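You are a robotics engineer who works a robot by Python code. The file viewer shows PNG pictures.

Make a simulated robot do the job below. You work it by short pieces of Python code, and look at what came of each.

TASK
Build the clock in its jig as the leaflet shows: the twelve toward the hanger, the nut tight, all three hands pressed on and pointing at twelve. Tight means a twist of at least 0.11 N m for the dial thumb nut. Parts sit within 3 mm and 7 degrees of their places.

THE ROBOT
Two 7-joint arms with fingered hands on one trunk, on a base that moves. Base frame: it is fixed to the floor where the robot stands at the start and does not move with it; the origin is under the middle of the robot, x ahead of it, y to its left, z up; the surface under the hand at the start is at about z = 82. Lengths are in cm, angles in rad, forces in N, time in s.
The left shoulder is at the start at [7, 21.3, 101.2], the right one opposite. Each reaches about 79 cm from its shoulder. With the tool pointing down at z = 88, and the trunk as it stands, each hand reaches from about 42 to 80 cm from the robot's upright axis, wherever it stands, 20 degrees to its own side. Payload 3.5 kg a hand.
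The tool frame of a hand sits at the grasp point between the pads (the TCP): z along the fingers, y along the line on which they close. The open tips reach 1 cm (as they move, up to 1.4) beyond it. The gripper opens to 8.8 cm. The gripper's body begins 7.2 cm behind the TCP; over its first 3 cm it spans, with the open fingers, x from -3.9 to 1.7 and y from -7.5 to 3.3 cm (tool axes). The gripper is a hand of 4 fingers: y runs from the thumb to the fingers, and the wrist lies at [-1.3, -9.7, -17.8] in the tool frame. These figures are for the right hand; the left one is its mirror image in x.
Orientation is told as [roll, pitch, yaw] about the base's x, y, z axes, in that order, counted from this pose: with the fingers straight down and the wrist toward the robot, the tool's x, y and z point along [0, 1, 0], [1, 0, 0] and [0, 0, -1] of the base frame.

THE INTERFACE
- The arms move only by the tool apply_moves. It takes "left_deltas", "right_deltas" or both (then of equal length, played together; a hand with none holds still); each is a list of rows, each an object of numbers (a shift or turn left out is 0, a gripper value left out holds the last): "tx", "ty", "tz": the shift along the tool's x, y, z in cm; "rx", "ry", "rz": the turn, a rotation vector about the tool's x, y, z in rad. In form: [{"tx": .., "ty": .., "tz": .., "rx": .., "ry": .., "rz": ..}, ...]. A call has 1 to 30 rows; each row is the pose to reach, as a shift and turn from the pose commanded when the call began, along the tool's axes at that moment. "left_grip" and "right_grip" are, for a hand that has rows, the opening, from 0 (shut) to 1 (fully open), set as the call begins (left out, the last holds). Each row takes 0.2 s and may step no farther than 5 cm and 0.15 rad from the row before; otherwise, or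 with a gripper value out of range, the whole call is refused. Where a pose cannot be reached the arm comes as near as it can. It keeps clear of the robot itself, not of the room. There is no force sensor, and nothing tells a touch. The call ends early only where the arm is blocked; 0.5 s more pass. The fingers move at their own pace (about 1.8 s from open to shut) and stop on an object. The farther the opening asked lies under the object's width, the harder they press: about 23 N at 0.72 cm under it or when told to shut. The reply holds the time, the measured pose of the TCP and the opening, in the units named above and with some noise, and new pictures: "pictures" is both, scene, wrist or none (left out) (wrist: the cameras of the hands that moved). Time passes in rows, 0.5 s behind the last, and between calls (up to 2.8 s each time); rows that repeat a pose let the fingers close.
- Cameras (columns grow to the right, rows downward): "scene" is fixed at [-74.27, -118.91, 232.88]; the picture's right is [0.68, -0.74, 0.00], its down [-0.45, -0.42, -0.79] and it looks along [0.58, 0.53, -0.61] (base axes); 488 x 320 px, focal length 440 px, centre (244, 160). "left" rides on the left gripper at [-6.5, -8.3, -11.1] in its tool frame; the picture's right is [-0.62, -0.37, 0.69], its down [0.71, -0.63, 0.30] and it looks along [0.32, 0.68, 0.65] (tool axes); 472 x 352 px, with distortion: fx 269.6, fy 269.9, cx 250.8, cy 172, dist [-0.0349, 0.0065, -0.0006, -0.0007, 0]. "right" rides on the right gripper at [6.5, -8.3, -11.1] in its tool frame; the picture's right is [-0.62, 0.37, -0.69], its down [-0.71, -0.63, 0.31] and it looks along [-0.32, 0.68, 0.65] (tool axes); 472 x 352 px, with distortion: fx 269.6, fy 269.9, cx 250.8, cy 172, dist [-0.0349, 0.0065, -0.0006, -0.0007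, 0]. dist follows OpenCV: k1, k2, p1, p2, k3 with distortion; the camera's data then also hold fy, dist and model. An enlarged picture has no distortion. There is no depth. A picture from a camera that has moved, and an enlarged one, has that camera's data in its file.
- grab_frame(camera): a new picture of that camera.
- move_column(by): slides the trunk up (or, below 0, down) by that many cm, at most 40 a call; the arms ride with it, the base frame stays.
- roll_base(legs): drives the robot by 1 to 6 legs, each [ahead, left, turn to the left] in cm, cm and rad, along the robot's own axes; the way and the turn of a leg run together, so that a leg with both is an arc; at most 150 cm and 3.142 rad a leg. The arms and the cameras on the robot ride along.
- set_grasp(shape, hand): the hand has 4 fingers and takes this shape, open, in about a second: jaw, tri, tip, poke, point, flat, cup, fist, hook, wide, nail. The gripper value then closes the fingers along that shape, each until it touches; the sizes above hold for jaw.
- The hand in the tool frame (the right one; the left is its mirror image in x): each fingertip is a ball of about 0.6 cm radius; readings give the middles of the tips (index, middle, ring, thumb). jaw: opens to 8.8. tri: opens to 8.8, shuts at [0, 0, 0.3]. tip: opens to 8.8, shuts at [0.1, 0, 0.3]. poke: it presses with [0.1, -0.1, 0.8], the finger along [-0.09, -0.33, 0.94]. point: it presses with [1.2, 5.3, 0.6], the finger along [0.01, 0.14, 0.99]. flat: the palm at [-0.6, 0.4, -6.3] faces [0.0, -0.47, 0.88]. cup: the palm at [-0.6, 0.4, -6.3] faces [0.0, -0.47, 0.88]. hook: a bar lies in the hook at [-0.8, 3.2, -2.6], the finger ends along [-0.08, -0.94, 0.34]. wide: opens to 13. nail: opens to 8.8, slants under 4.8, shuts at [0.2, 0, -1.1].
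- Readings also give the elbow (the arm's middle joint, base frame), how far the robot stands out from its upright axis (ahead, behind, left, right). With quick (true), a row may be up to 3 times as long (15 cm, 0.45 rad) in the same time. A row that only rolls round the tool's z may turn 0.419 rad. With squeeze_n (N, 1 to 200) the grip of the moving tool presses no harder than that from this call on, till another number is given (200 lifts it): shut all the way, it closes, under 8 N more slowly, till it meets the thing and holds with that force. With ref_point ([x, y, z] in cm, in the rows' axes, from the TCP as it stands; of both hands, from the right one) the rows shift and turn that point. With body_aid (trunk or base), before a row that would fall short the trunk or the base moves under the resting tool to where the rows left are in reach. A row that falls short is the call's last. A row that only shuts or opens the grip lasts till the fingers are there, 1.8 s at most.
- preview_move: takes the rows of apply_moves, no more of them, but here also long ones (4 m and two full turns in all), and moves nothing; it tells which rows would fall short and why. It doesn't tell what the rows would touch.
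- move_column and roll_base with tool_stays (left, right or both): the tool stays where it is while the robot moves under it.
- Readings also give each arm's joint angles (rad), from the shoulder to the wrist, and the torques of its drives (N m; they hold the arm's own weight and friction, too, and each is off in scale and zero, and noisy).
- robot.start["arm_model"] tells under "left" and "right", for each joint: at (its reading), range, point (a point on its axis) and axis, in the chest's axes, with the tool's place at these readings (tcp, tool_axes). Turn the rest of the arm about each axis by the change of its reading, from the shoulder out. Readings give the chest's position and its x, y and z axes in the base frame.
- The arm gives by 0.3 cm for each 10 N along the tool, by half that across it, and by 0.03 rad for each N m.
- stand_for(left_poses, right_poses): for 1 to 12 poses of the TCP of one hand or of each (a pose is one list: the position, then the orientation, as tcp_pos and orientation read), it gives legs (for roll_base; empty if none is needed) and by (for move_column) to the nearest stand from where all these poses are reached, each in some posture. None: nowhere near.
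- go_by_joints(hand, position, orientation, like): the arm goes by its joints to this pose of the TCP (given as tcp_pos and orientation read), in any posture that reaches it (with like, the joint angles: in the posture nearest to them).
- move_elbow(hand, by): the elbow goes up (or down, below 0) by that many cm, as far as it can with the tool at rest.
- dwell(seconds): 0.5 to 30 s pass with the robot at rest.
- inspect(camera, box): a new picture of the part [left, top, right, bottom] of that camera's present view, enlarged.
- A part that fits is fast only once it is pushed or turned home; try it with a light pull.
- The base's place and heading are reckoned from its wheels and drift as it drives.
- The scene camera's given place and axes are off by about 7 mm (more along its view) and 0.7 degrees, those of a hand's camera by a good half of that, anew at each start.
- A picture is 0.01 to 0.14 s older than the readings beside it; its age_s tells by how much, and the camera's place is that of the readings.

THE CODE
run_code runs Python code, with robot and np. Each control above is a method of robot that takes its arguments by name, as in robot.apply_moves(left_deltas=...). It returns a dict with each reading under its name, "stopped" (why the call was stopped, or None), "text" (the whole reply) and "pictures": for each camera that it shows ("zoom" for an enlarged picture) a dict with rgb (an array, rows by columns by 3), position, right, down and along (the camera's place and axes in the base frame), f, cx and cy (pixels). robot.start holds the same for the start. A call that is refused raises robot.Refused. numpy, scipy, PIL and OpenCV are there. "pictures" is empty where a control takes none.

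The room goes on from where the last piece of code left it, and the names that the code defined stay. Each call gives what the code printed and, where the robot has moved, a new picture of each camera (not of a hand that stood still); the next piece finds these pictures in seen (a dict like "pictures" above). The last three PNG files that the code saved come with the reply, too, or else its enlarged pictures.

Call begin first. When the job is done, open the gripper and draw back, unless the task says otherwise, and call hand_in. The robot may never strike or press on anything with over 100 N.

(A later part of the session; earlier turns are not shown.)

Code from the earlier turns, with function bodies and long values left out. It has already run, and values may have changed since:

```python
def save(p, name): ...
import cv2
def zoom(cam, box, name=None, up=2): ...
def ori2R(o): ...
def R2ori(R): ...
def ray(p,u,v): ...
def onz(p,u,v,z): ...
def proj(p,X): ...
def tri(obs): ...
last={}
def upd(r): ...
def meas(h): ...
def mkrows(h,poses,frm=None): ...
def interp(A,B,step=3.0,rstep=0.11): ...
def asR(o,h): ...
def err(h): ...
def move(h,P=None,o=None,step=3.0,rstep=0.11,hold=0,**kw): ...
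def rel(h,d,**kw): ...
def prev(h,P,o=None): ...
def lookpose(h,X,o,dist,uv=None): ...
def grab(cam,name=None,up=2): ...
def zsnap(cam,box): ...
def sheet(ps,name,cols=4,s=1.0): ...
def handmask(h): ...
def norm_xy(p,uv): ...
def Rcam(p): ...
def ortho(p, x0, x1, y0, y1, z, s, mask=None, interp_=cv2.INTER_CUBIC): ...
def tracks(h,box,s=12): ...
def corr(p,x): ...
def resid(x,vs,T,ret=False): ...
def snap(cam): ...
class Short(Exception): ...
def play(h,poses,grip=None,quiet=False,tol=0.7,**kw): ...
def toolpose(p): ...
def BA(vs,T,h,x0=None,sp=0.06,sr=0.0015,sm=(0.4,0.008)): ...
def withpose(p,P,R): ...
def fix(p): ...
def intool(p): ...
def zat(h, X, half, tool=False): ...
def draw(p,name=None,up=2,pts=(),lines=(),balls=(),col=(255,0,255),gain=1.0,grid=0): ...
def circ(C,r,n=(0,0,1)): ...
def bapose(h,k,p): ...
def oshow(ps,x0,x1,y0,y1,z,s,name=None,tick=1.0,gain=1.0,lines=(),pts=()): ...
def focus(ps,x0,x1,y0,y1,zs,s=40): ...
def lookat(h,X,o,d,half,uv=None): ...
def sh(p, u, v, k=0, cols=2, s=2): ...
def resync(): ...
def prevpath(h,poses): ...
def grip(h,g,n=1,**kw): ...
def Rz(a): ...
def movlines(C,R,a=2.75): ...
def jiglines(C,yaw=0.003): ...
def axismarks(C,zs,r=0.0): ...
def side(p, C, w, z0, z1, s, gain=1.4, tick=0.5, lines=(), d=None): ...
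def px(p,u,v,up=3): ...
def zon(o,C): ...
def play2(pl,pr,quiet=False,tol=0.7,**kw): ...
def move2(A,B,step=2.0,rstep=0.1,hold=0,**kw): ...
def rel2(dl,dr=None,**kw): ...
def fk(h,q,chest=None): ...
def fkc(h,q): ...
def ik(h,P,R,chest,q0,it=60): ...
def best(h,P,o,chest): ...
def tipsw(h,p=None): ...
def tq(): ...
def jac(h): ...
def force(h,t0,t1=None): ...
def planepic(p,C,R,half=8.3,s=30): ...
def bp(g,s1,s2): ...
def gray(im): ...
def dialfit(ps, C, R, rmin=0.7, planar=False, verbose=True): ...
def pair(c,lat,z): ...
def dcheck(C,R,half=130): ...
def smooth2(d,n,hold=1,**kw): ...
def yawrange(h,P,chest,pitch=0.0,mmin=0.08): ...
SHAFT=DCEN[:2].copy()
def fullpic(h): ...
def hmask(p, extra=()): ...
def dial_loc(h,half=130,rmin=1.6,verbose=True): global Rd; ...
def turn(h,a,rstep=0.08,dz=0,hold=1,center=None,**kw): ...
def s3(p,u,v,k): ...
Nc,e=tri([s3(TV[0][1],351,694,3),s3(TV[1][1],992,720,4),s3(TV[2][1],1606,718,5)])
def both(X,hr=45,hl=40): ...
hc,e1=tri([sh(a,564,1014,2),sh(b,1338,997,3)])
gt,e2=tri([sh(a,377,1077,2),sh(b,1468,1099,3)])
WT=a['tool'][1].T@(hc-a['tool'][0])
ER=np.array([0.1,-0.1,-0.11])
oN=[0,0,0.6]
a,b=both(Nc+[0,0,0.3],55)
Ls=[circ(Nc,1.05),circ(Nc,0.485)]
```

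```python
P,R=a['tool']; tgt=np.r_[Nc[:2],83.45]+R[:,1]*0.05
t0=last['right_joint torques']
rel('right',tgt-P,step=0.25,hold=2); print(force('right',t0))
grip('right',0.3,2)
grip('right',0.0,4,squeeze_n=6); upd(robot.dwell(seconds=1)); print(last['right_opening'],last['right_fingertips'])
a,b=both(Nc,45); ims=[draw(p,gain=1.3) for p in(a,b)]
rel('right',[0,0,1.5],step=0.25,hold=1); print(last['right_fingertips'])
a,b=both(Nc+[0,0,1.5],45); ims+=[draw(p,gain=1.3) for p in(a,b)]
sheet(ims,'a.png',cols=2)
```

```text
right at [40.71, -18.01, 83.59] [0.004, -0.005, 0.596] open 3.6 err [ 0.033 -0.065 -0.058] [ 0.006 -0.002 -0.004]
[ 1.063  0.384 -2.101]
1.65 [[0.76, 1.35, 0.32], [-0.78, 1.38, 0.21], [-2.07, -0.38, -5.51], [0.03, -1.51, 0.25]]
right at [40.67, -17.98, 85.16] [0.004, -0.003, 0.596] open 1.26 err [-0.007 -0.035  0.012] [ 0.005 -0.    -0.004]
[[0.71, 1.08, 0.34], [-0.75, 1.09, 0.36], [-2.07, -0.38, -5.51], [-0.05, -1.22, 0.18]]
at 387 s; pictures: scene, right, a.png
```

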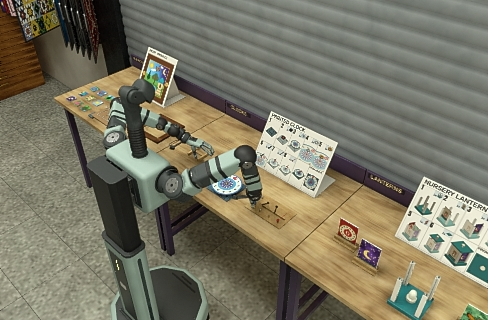

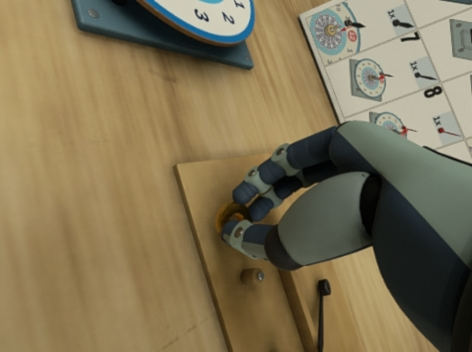

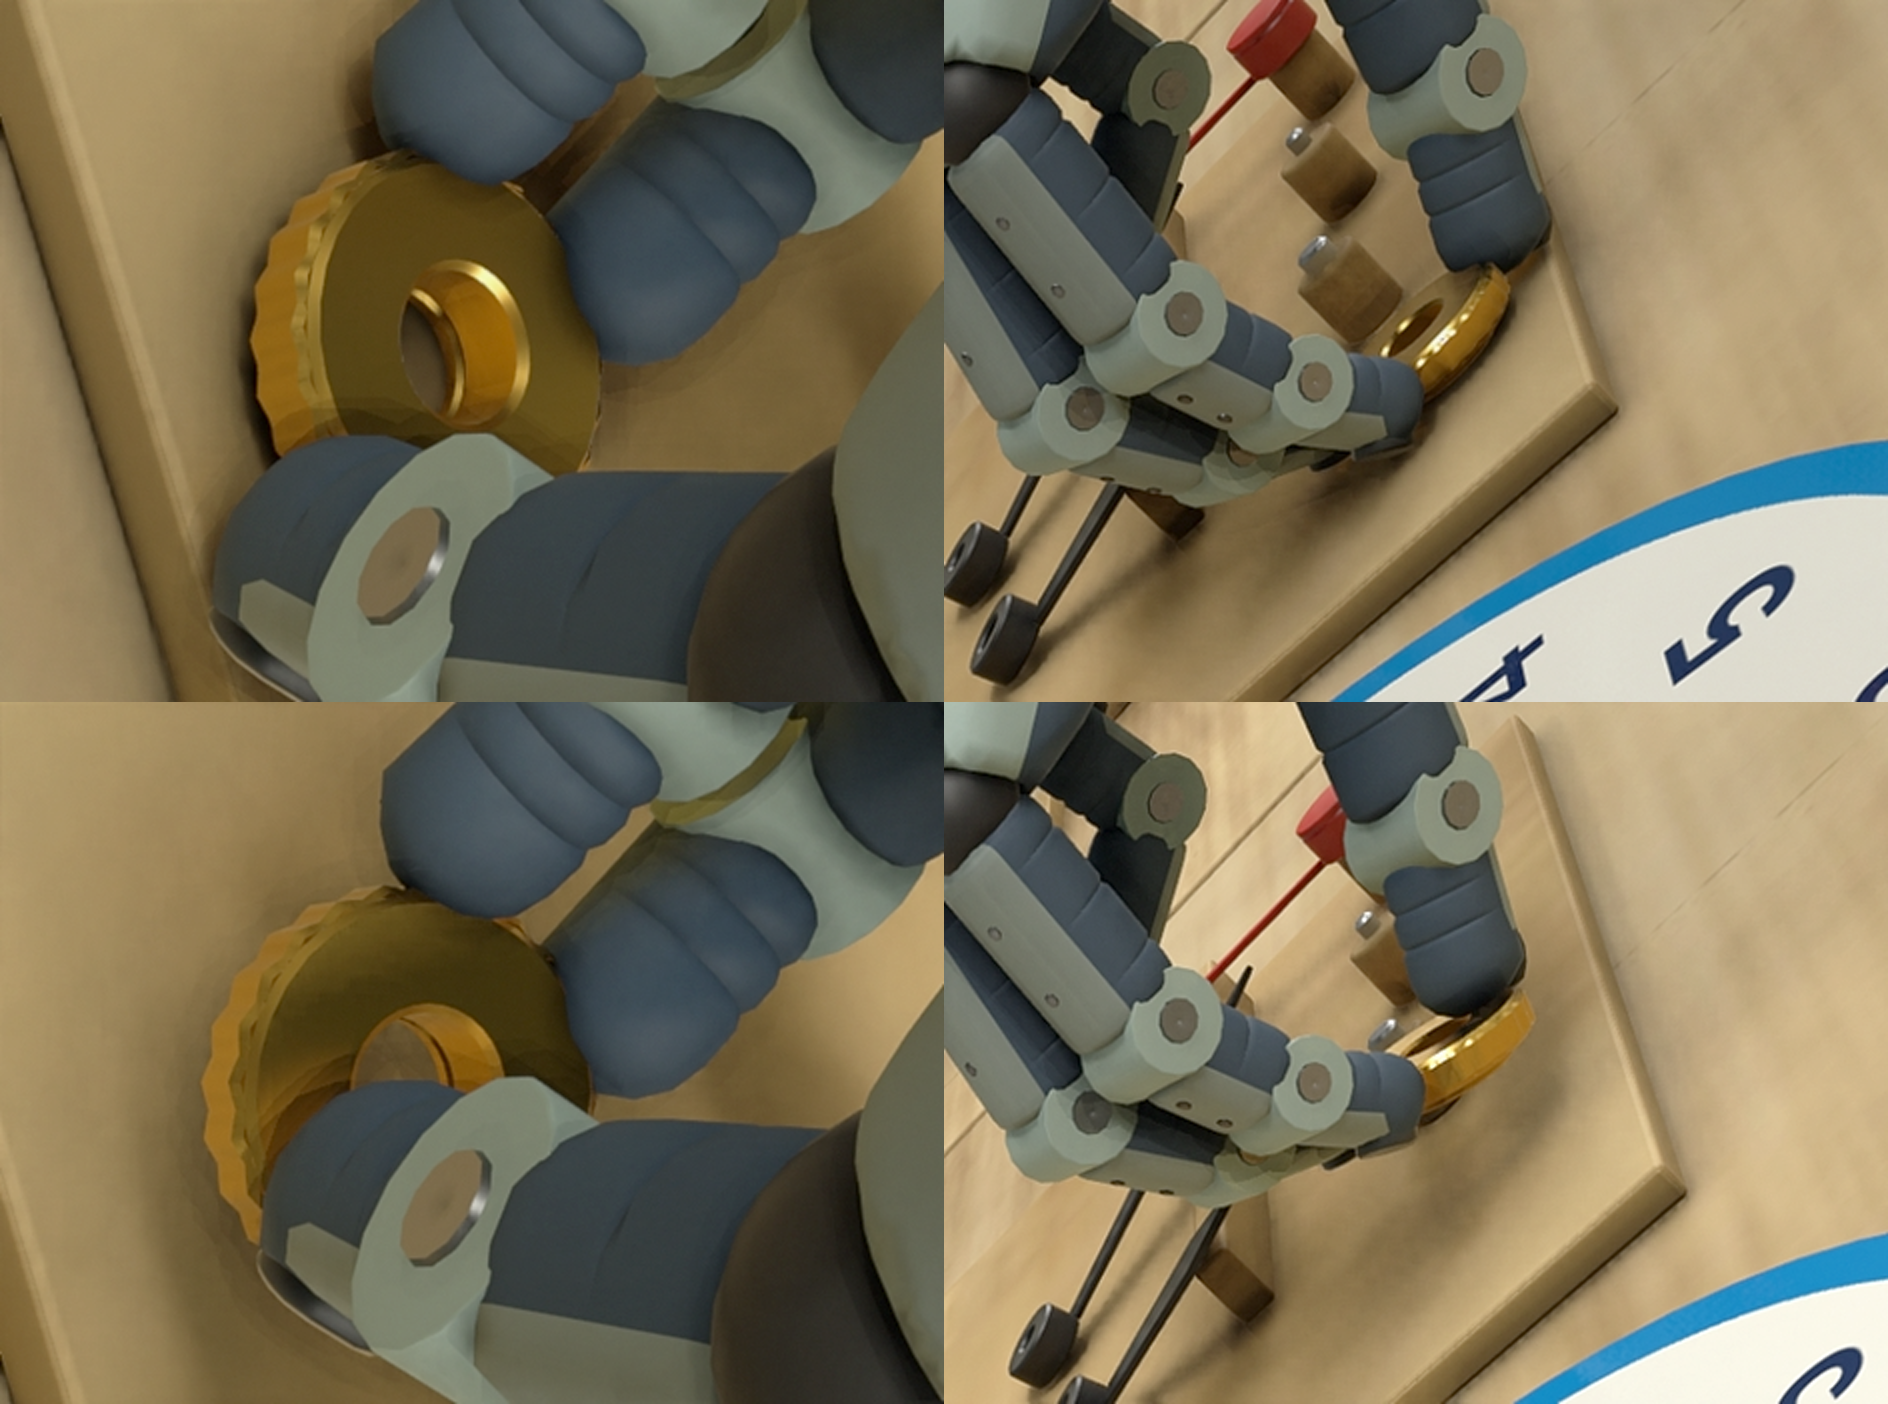

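```python
rel('right',[0,0,-0.85],step=0.2,hold=1); print(last['right_fingertips'])
a,b=both(Nc+[0,0,0.5],45); ims=[draw(p,gain=1.3) for p in(a,b)]
grip('right',0.4,3)
rel('right',[0,0,0.8],step=0.3,hold=2)
a,b=both(Nc+[0,0,0.3],50); ims+=[draw(p,gain=1.3,lines=Ls) for p in(a,b)]
sheet(ims,'a.png',cols=2)
```

```text
right at [40.77, -18.13, 84.09] [0.002, -0.003, 0.596] open 1.06 err [ 0.093 -0.185 -0.208] [ 0.003 -0.001 -0.004]
[[0.71, 1.08, 0.34], [-0.87, 0.99, 0.32], [-2.07, -0.38, -5.51], [-0.05, -1.22, 0.18]]
right at [40.75, -18.05, 85.01] [0.004, -0.003, 0.596] open 3.46 err [ 0.073 -0.105 -0.088] [ 0.005 -0.    -0.004]
at 392 s; pictures: scene, right, a.png
```

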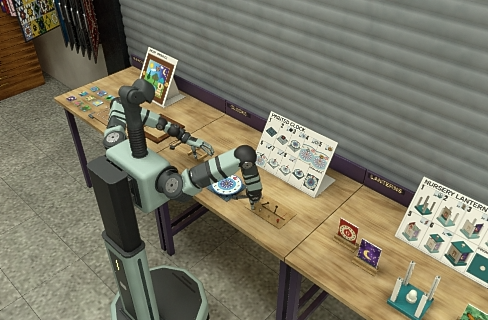

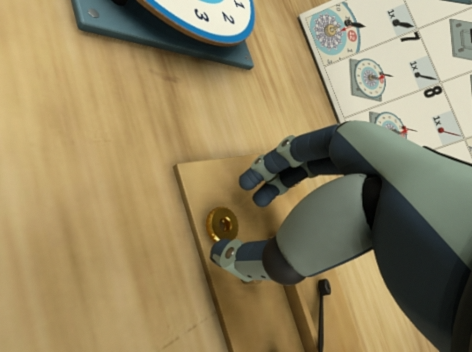

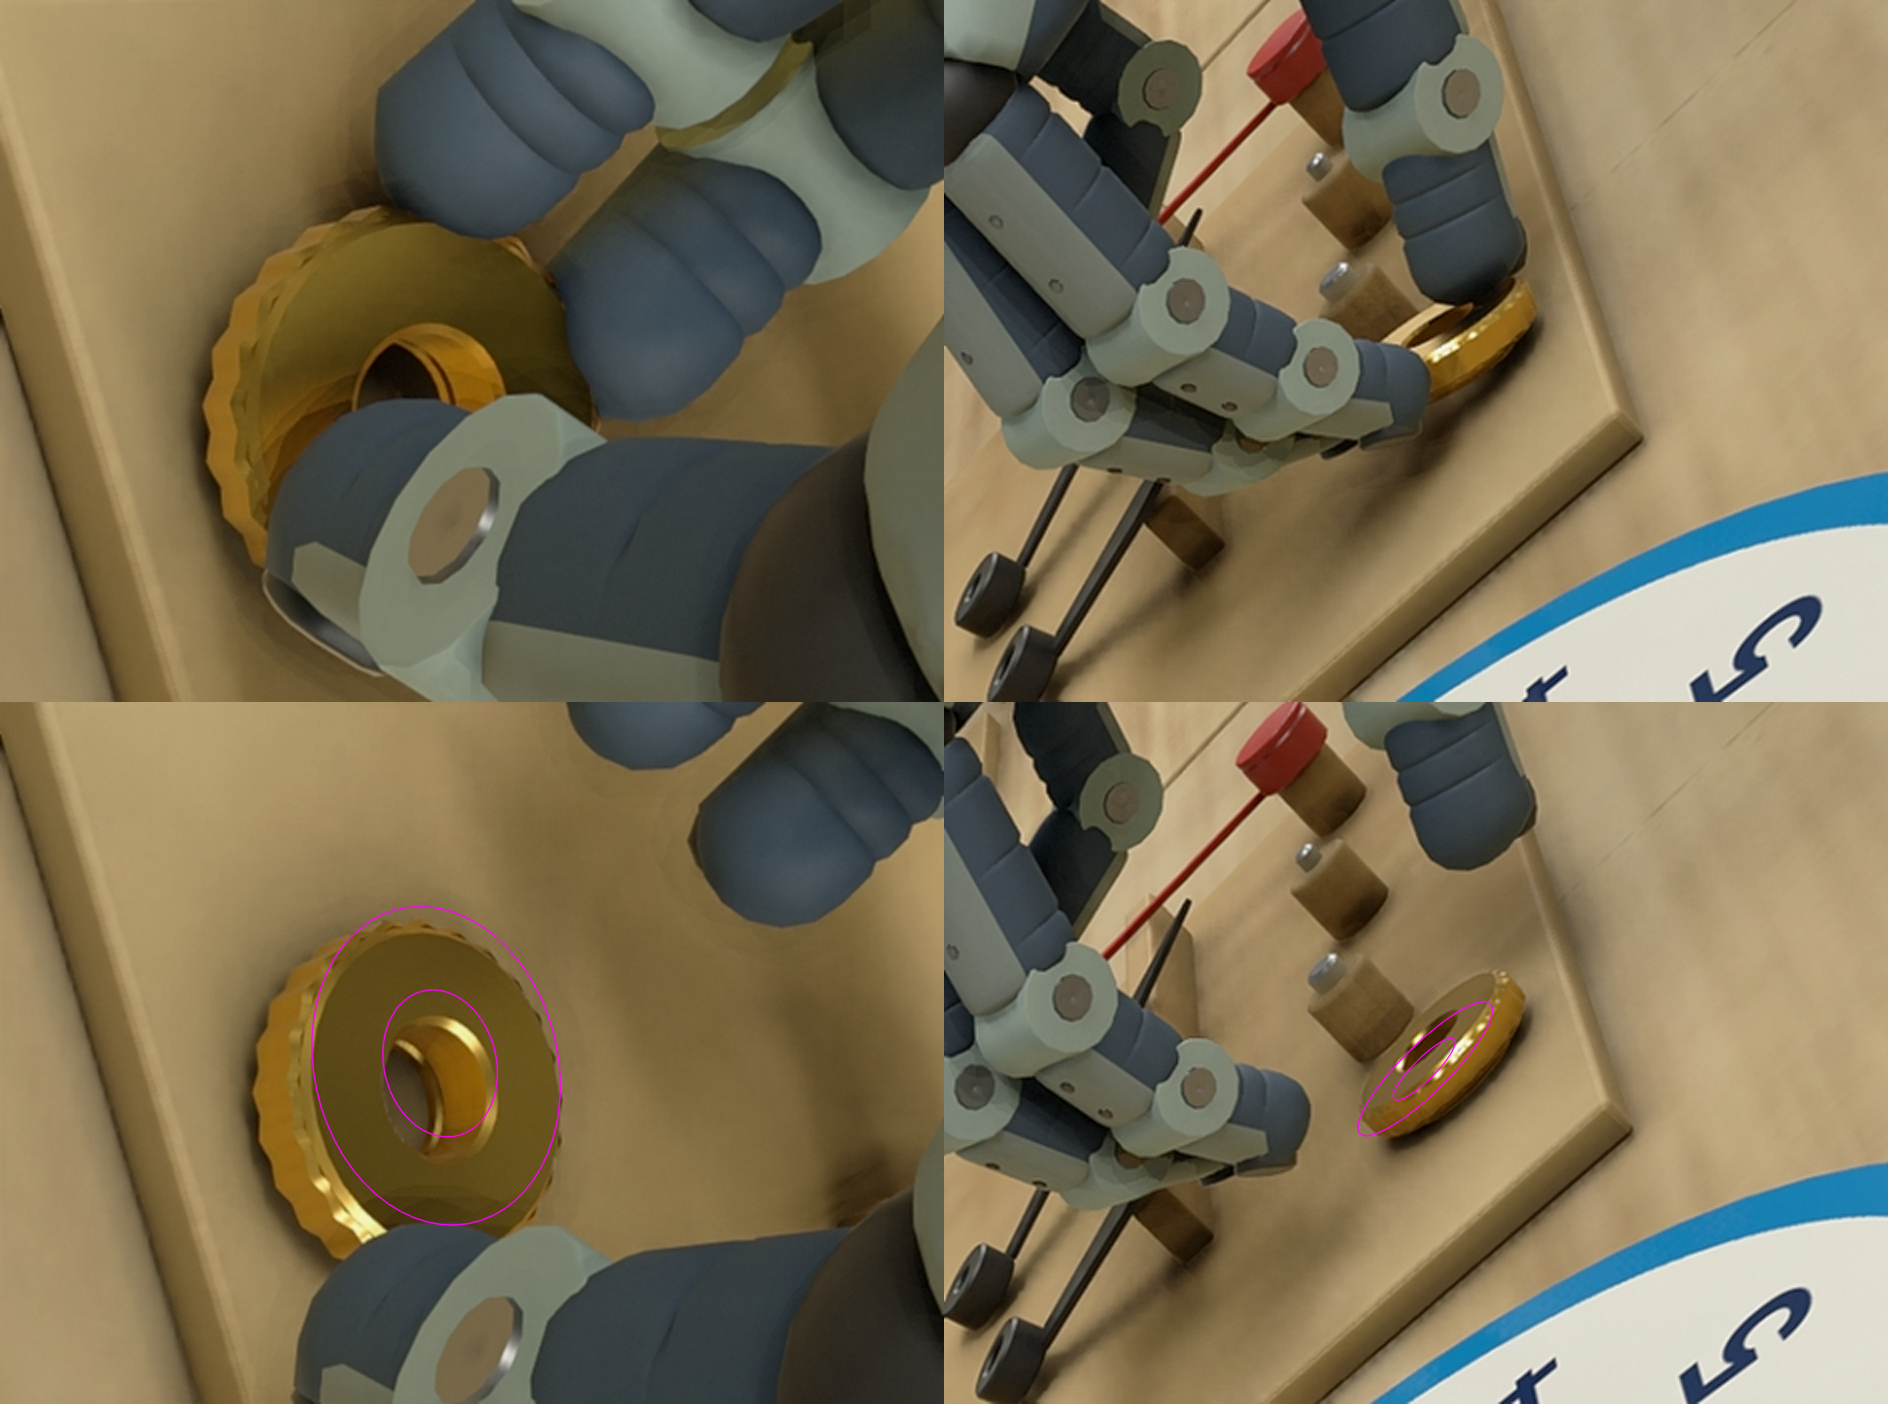

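```python
Nc=onz(*sh(a,440,1090,2),Nc[2]); print(Nc,a['tool'][0])
move('right',[42.9,-8,93],[0,0,0.35],step=1.5,quiet=True)
ims=[]
for shp,g in (('tri',0.24),('tip',0.16),('nail',0.37),('nail',0.16)):
    if last['right_shape']!=shp: upd(robot.set_grasp(shape=shp,hand='right'))
    grip('right',g,6); upd(robot.dwell(seconds=1)); P,R=meas('right'); print(shp,last['right_opening'],last['right_fingertips'])
    q=zat('left',P+[0,0,0.8],42); ims.append(side(q,P,3.2,P[2]-1.6,P[2]+3.2,140,d=-R[:,0]))
sheet(ims,'a.png',cols=2); print(P)
```

```text
[ 40.674 -18.285  83.22 ] [ 40.774 -18.026  84.996]
tri 2.08 [[0.69, 1.76, 0.31], [-0.76, 1.56, 0.27], [-2.1, -0.59, -4.67], [-0.03, -1.71, 0.31]]
tip 1.46 [[0.06, 1.38, 0.4], [-0.66, -0.26, -3.99], [-2.07, -0.57, -4.7], [0.01, -1.43, 0.18]]
nail 3.38 [[0.16, 2.33, -1.02], [-0.72, -0.33, -4.04], [-2.07, -0.57, -4.7], [0.03, -2.28, -1.04]]
nail 1.57 [[0.14, 1.34, -1.08], [-0.72, -0.33, -4.04], [-2.09, -0.55, -4.51], [0.14, -1.39, -1.11]]
[42.94 -8.29 92.94]
at 410 s; pictures: scene, right, a.png
```

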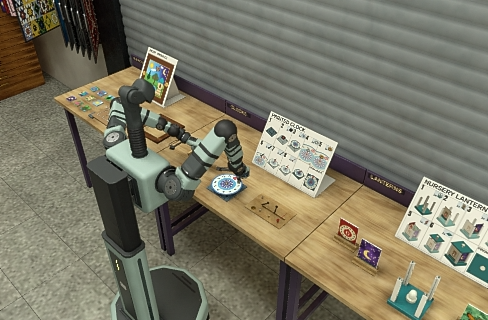

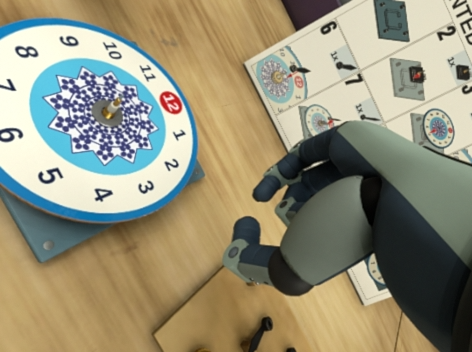

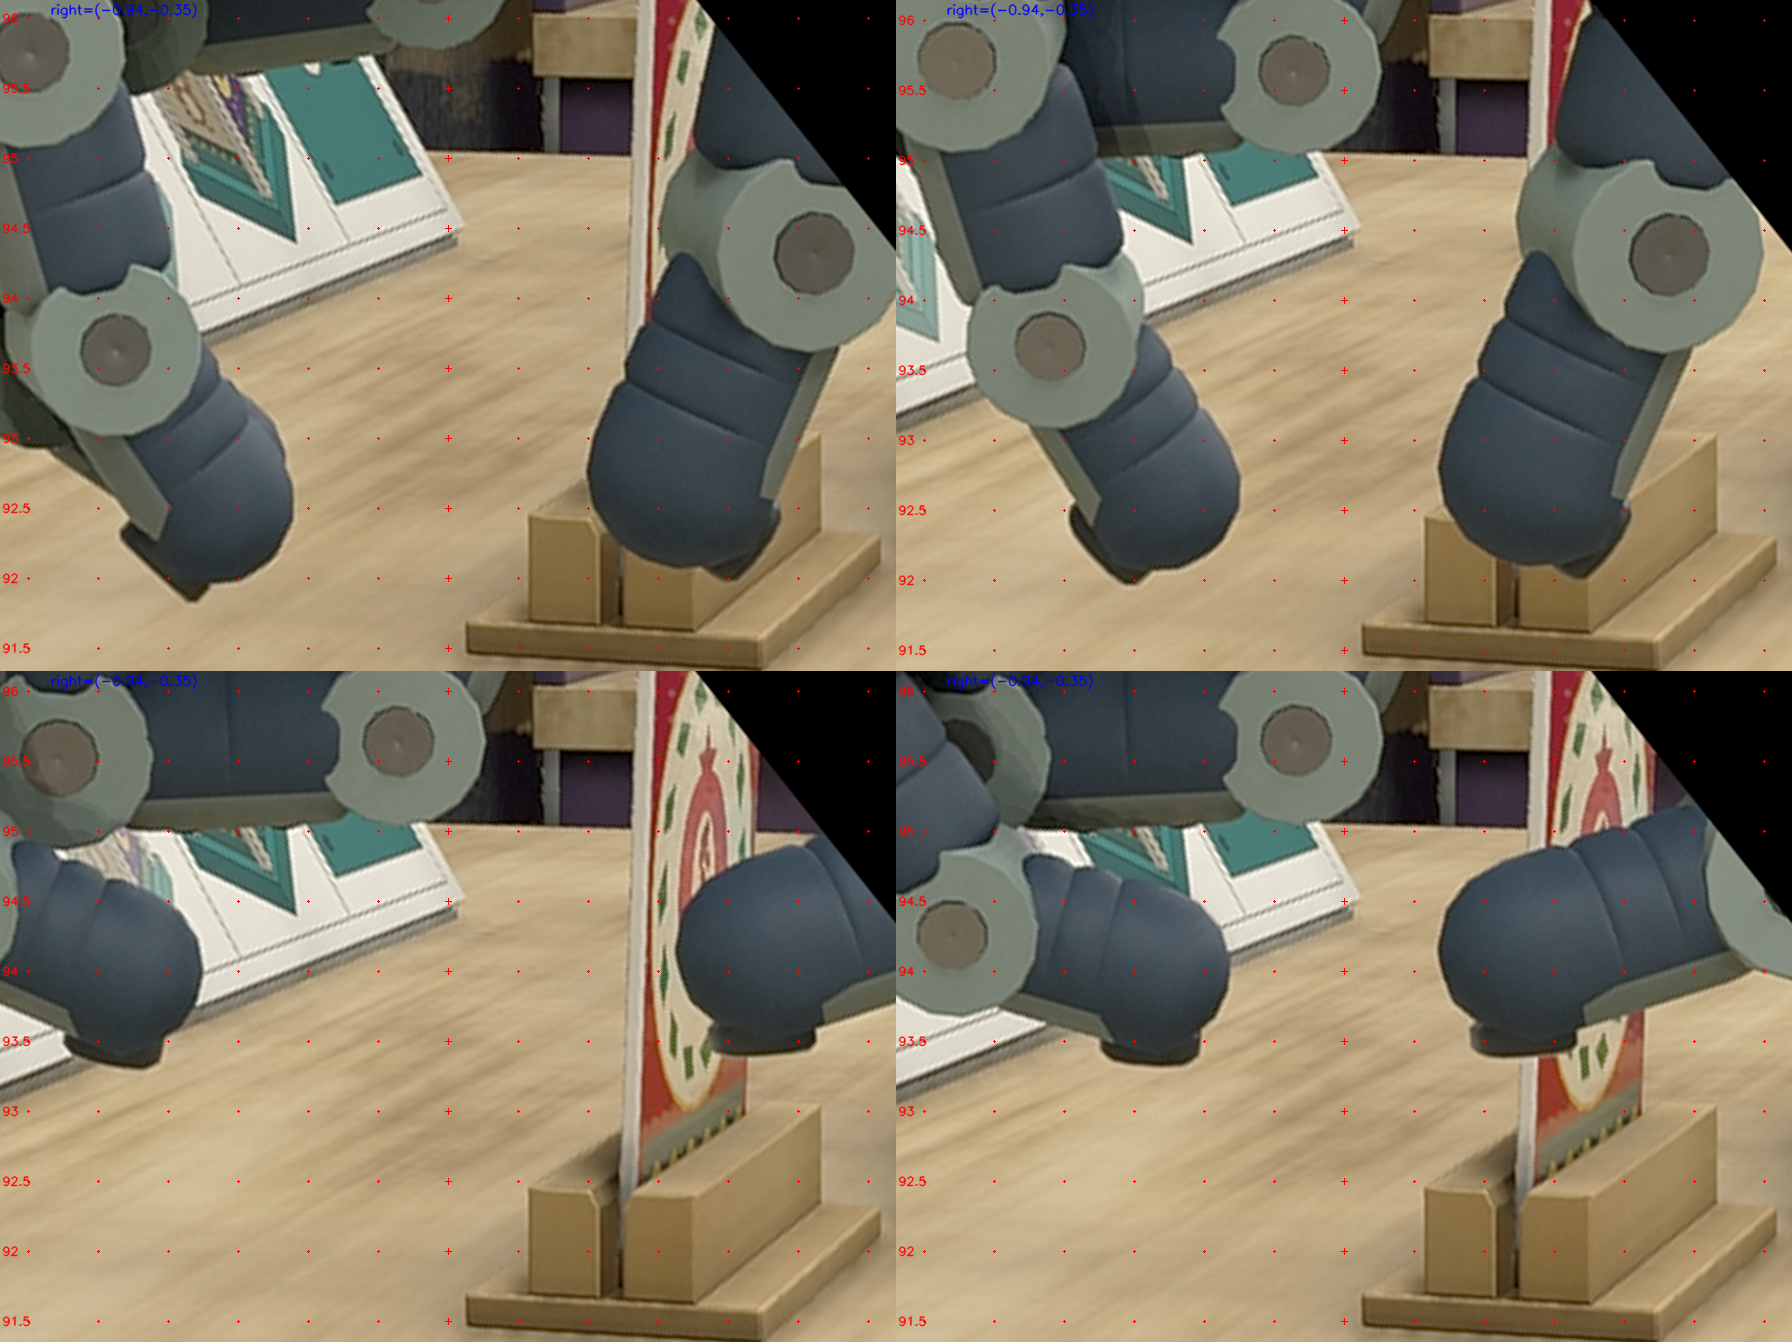

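```python
oN=[0,0,0.75]; ER=np.array([0.09,-0.1,-0.1])
move('right',np.r_[Nc[:2],90]-ER,oN,step=2,grip=0.375,quiet=True)
move('right',np.r_[Nc[:2],83.2]-ER,oN,step=0.8,hold=2)
a,b=both(Nc+[0,0,0.3],60); print(last['right_fingertips'],a['tool'][0])
Ls=[circ(Nc,1.05),circ(Nc,0.485)]
sheet([draw(p,gain=1.3,lines=Ls,balls=[(t,0.6) for t in tipsw('right',a)[[0,3]]]) for p in(a,b)],'a.png',cols=2)
```

```text
right at [40.67, -18.19, 83.13] [0.001, -0.001, 0.745] open 3.33 err [ 0.086 -0.005 -0.17 ] [ 0.001 -0.    -0.005]
[[0.15, 2.29, -1.04], [-0.72, -0.33, -4.04], [-2.09, -0.55, -4.51], [0.12, -2.34, -1.13]] [ 40.6   -18.164  83.162]
at 414 s; pictures: scene, right, a.png
```

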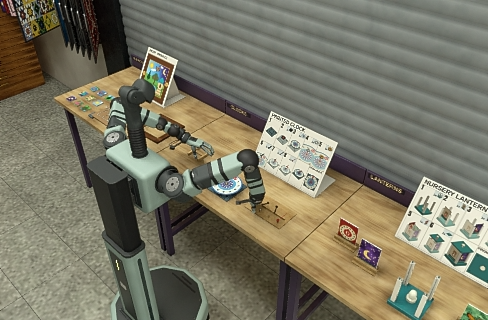

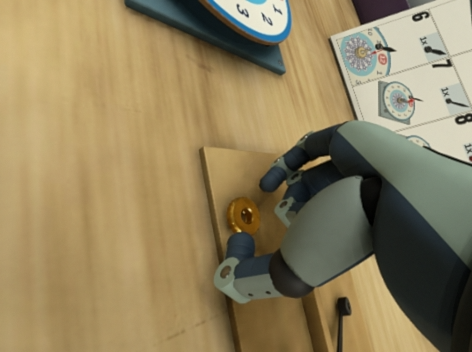

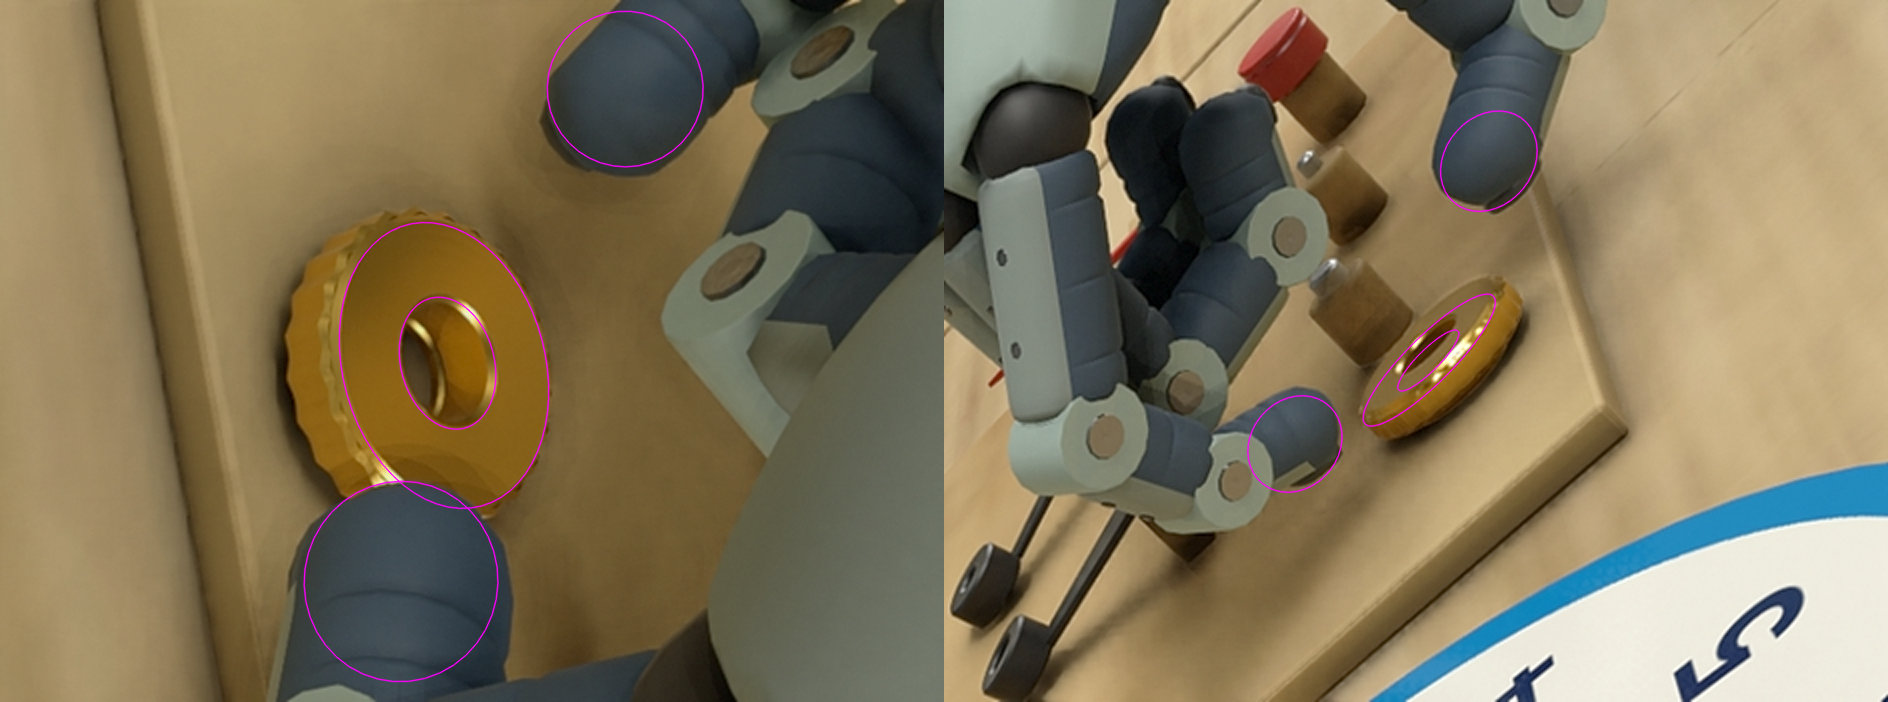

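```python
P,R=a['tool']; tgt=np.r_[Nc[:2],82.4]-R[:,0]*0.14
rel('right',tgt-P,step=0.25,hold=2)
def patch(p,X,half=1.0,s=60):
    return gray(ortho(withpose(p,*p['cmd']),X[0]-half,X[0]+half,X[1]-half,X[1]+half,X[2],s))
def shiftof(ref,cur,s=60,m=25):
    t=ref[m:-m,m:-m]; c=cv2.matchTemplate(cur,t,cv2.TM_CCOEFF_NORMED); _,mx,_,(u,v)=cv2.minMaxLoc(c)
    du=dv=0
    if 0<u<2*m and 0<v<2*m:
        du=0.5*(c[v,u-1]-c[v,u+1])/(c[v,u-1]-2*mx+c[v,u+1]); dv=0.5*(c[v-1,u]-c[v+1,u])/(c[v-1,u]-2*mx+c[v+1,u])
    return np.array([-(v+dv-m)/s,-(u+du-m)/s]),mx
p=zat('right',Nc,45); ref=patch(p,Nc); t0=last['right_joint torques']
dv=(Nc-p['position']); dv=dv[:2]/dv[2]; print(dv)
for k in range(5):
    rel('right',[0,0,-0.1],hold=1,quiet=True); p=zat('right',Nc,45); s_,mx=shiftof(ref,patch(p,Nc))
    lag=(s_@dv)/(dv@dv)
    print(round(82.4-0.1*(k+1),2),s_,'lag z',round(lag,3),round(mx,2),force('right',t0),last['right_fingertips'][0],last['right_fingertips'][3])
    if abs(lag)>0.09: break
a,b=both(Nc,50); sheet([draw(p,gain=1.3) for p in(a,b)],'a.png',cols=2)
```

```text
right at [40.83, -18.39, 82.34] [0.001, -0.001, 0.745] open 3.33 err [ 0.077  0.019 -0.197] [ 0.001 -0.    -0.005]
[-1.073 -0.124]
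82.3 [-0.122  0.   ] lag z 0.112 0.98 [ 0.008  0.151 -0.337] [0.15, 2.29, -1.04] [0.12, -2.34, -1.13]
at 416 s; pictures: scene, right, a.png
```

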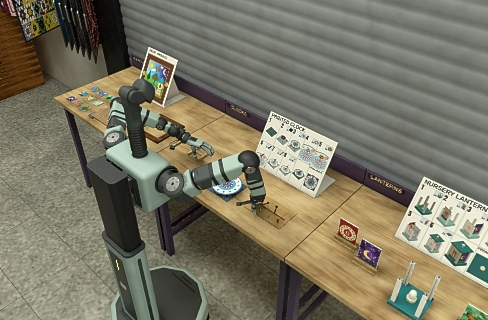

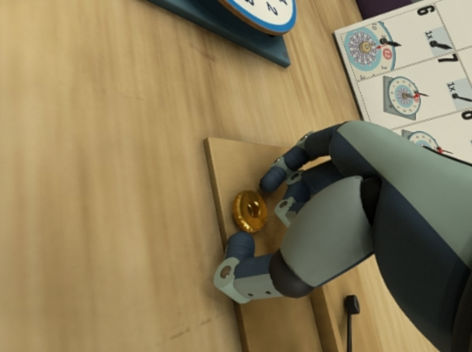

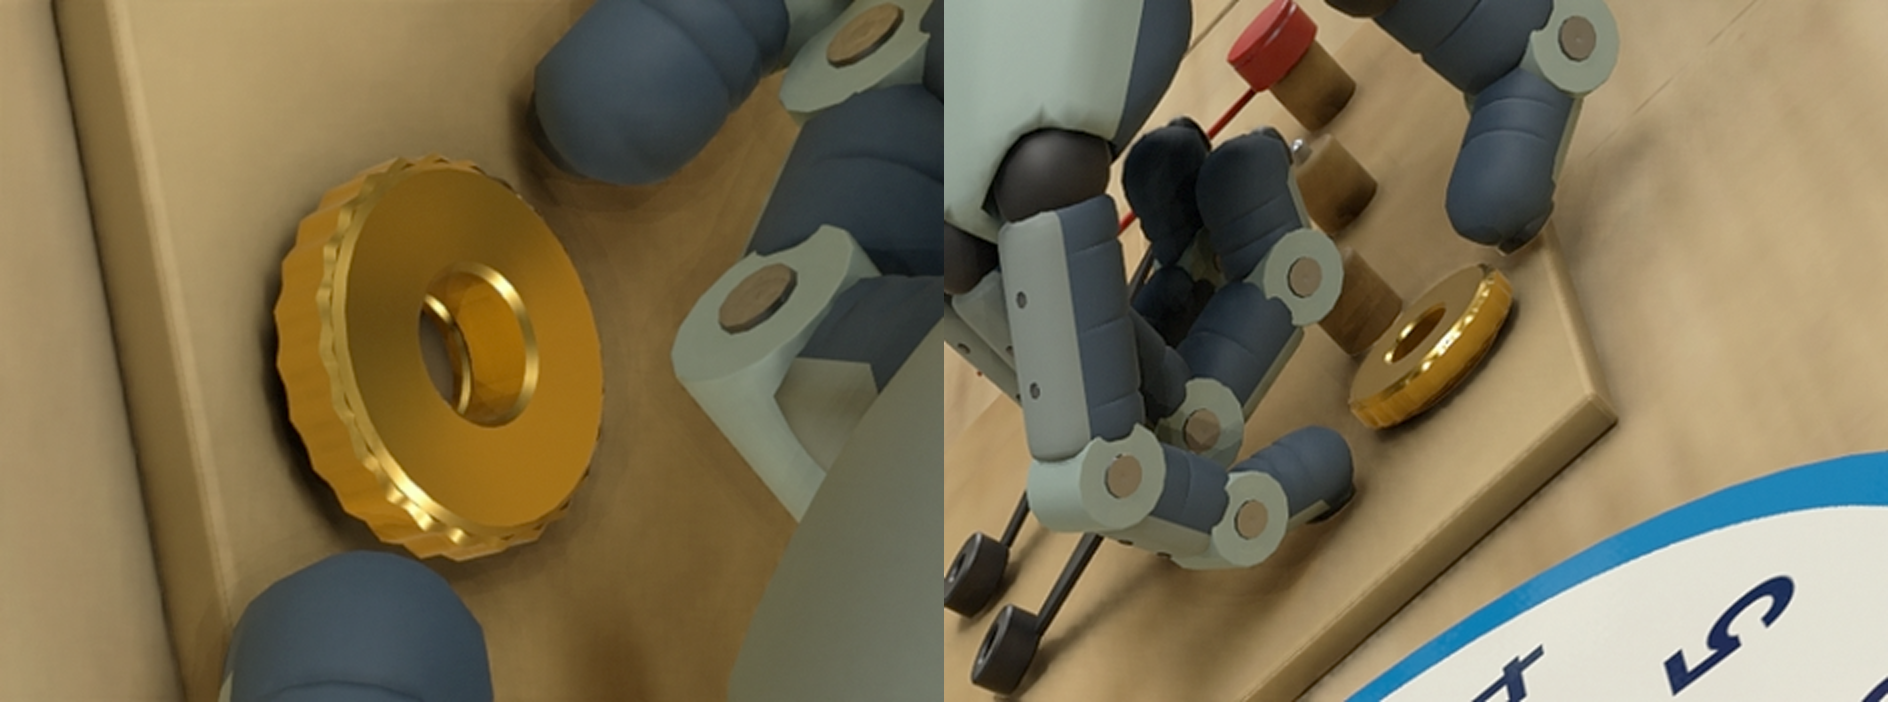

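```python
for k in range(1,5):
    rel('right',[0,0,-0.1],hold=1,quiet=True); p=zat('right',Nc,45); s_,mx=shiftof(ref,patch(p,Nc))
    lag=(s_@dv)/(dv@dv); F=force('right',t0)
    print(round(82.4-0.1*(k+1),2),s_,'lag z',round(lag,3),round(mx,2),F,last['right_fingertips'][0],last['right_fingertips'][3],last['right_tcp_pos'])
    if lag>0.25 or F[2]<-4: break
a,b=both(Nc,50); sheet([draw(p,gain=1.3) for p in(a,b)],'a.png',cols=2)
```

```text
82.2 [-0.076  0.005] lag z 0.069 0.96 [-0.055  0.053 -0.202] [0.15, 2.29, -1.04] [0.12, -2.34, -1.13] [40.88, -18.44, 82.19]
82.1 [-0.048  0.06 ] lag z 0.038 0.95 [-3.024 -1.629  0.231] [0.1, 2.15, -1.13] [0.12, -2.34, -1.13] [40.81, -18.48, 82.14]
82.0 [-0.202  0.022] lag z 0.183 0.96 [-1.94  -0.873 -1.575] [0.1, 2.15, -1.13] [0.12, -2.34, -1.13] [40.84, -18.46, 82.17]
81.9 [-0.311 -0.01 ] lag z 0.287 0.96 [-1.237  0.286 -4.48 ] [0.1, 2.15, -1.13] [0.12, -2.34, -1.13] [40.83, -18.42, 82.26]
at 419 s; pictures: scene, a.png
```

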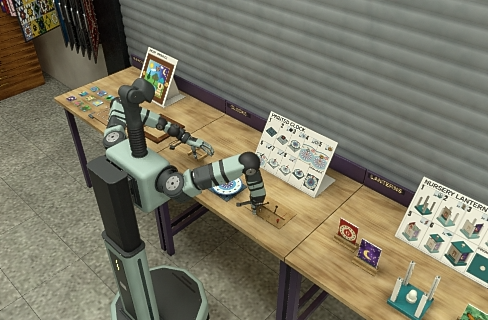

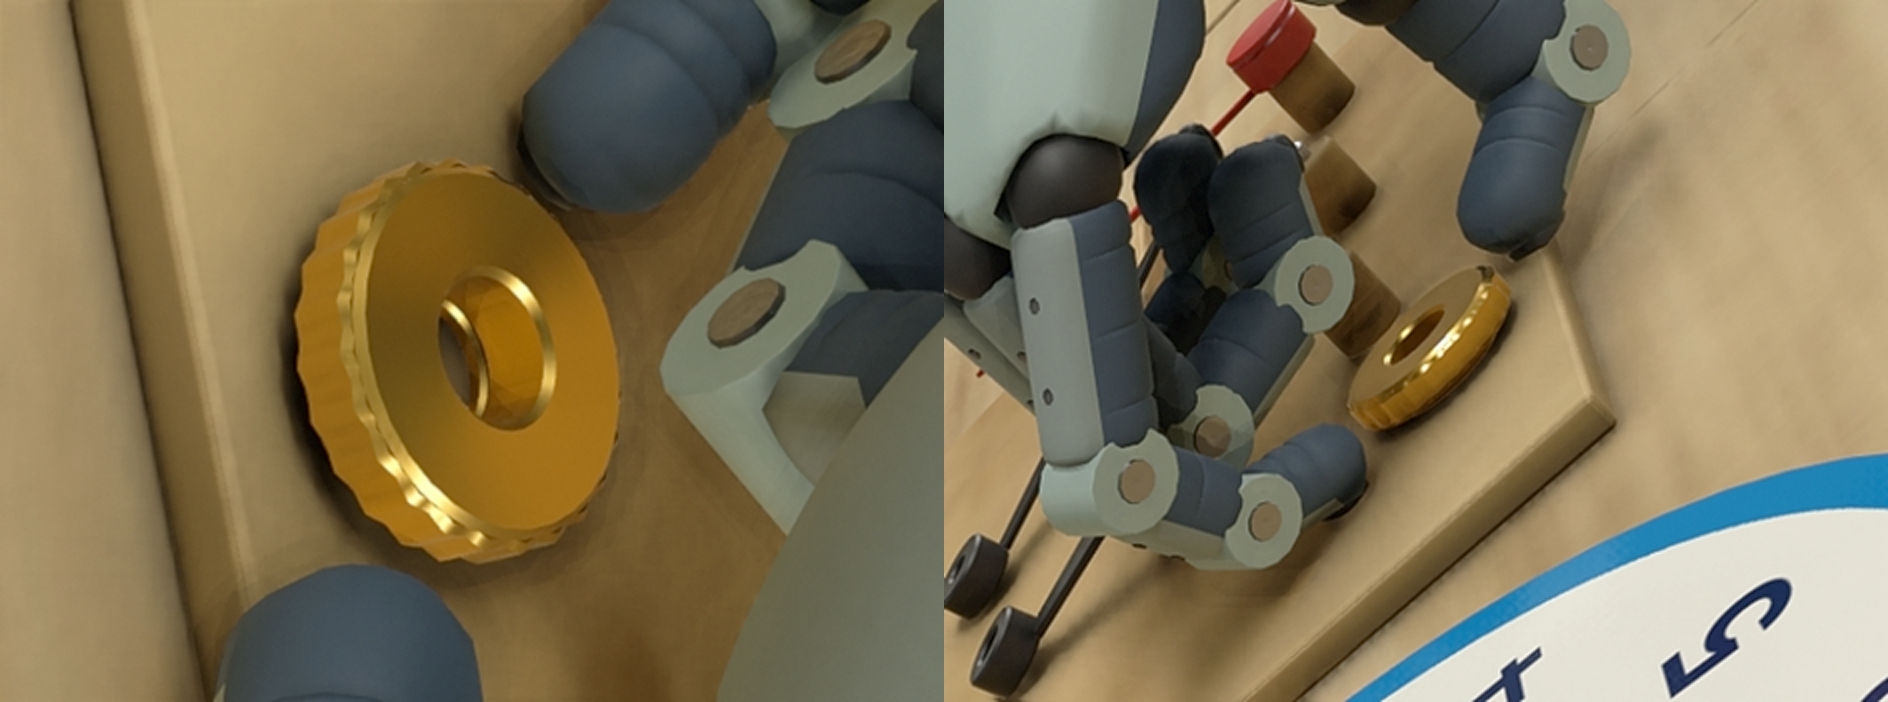

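```python
rel('right',[0,0,0.08],quiet=True)
grip('right',0.0,4,squeeze_n=5); print(last['right_opening'],last['right_fingertips'])
a,b=both(Nc,45); ims=[draw(p,gain=1.3) for p in(a,b)]
rel('right',[0,0,0.8],step=0.4,hold=2); print(last['right_fingertips'])
a,b=both(Nc+[0,0,0.65],45); ims+=[draw(p,gain=1.3) for p in(a,b)]
sheet(ims,'a.png',cols=2)
```

```text
1.91 [[0.21, 1.32, -1.1], [-0.69, -0.28, -4.45], [-2.08, -0.58, -5.13], [0.1, -1.59, -1.2]]
right at [40.81, -18.53, 82.72] [0.003, -0.003, 0.745] open 1.86 err [ 0.057 -0.121 -0.197] [ 0.004 -0.    -0.005]
[[0.21, 1.54, -1.12], [-0.68, -0.34, -4.75], [-2.17, -0.48, -5.41], [0.2, -1.6, -1.24]]
at 423 s; pictures: scene, right, a.png
```

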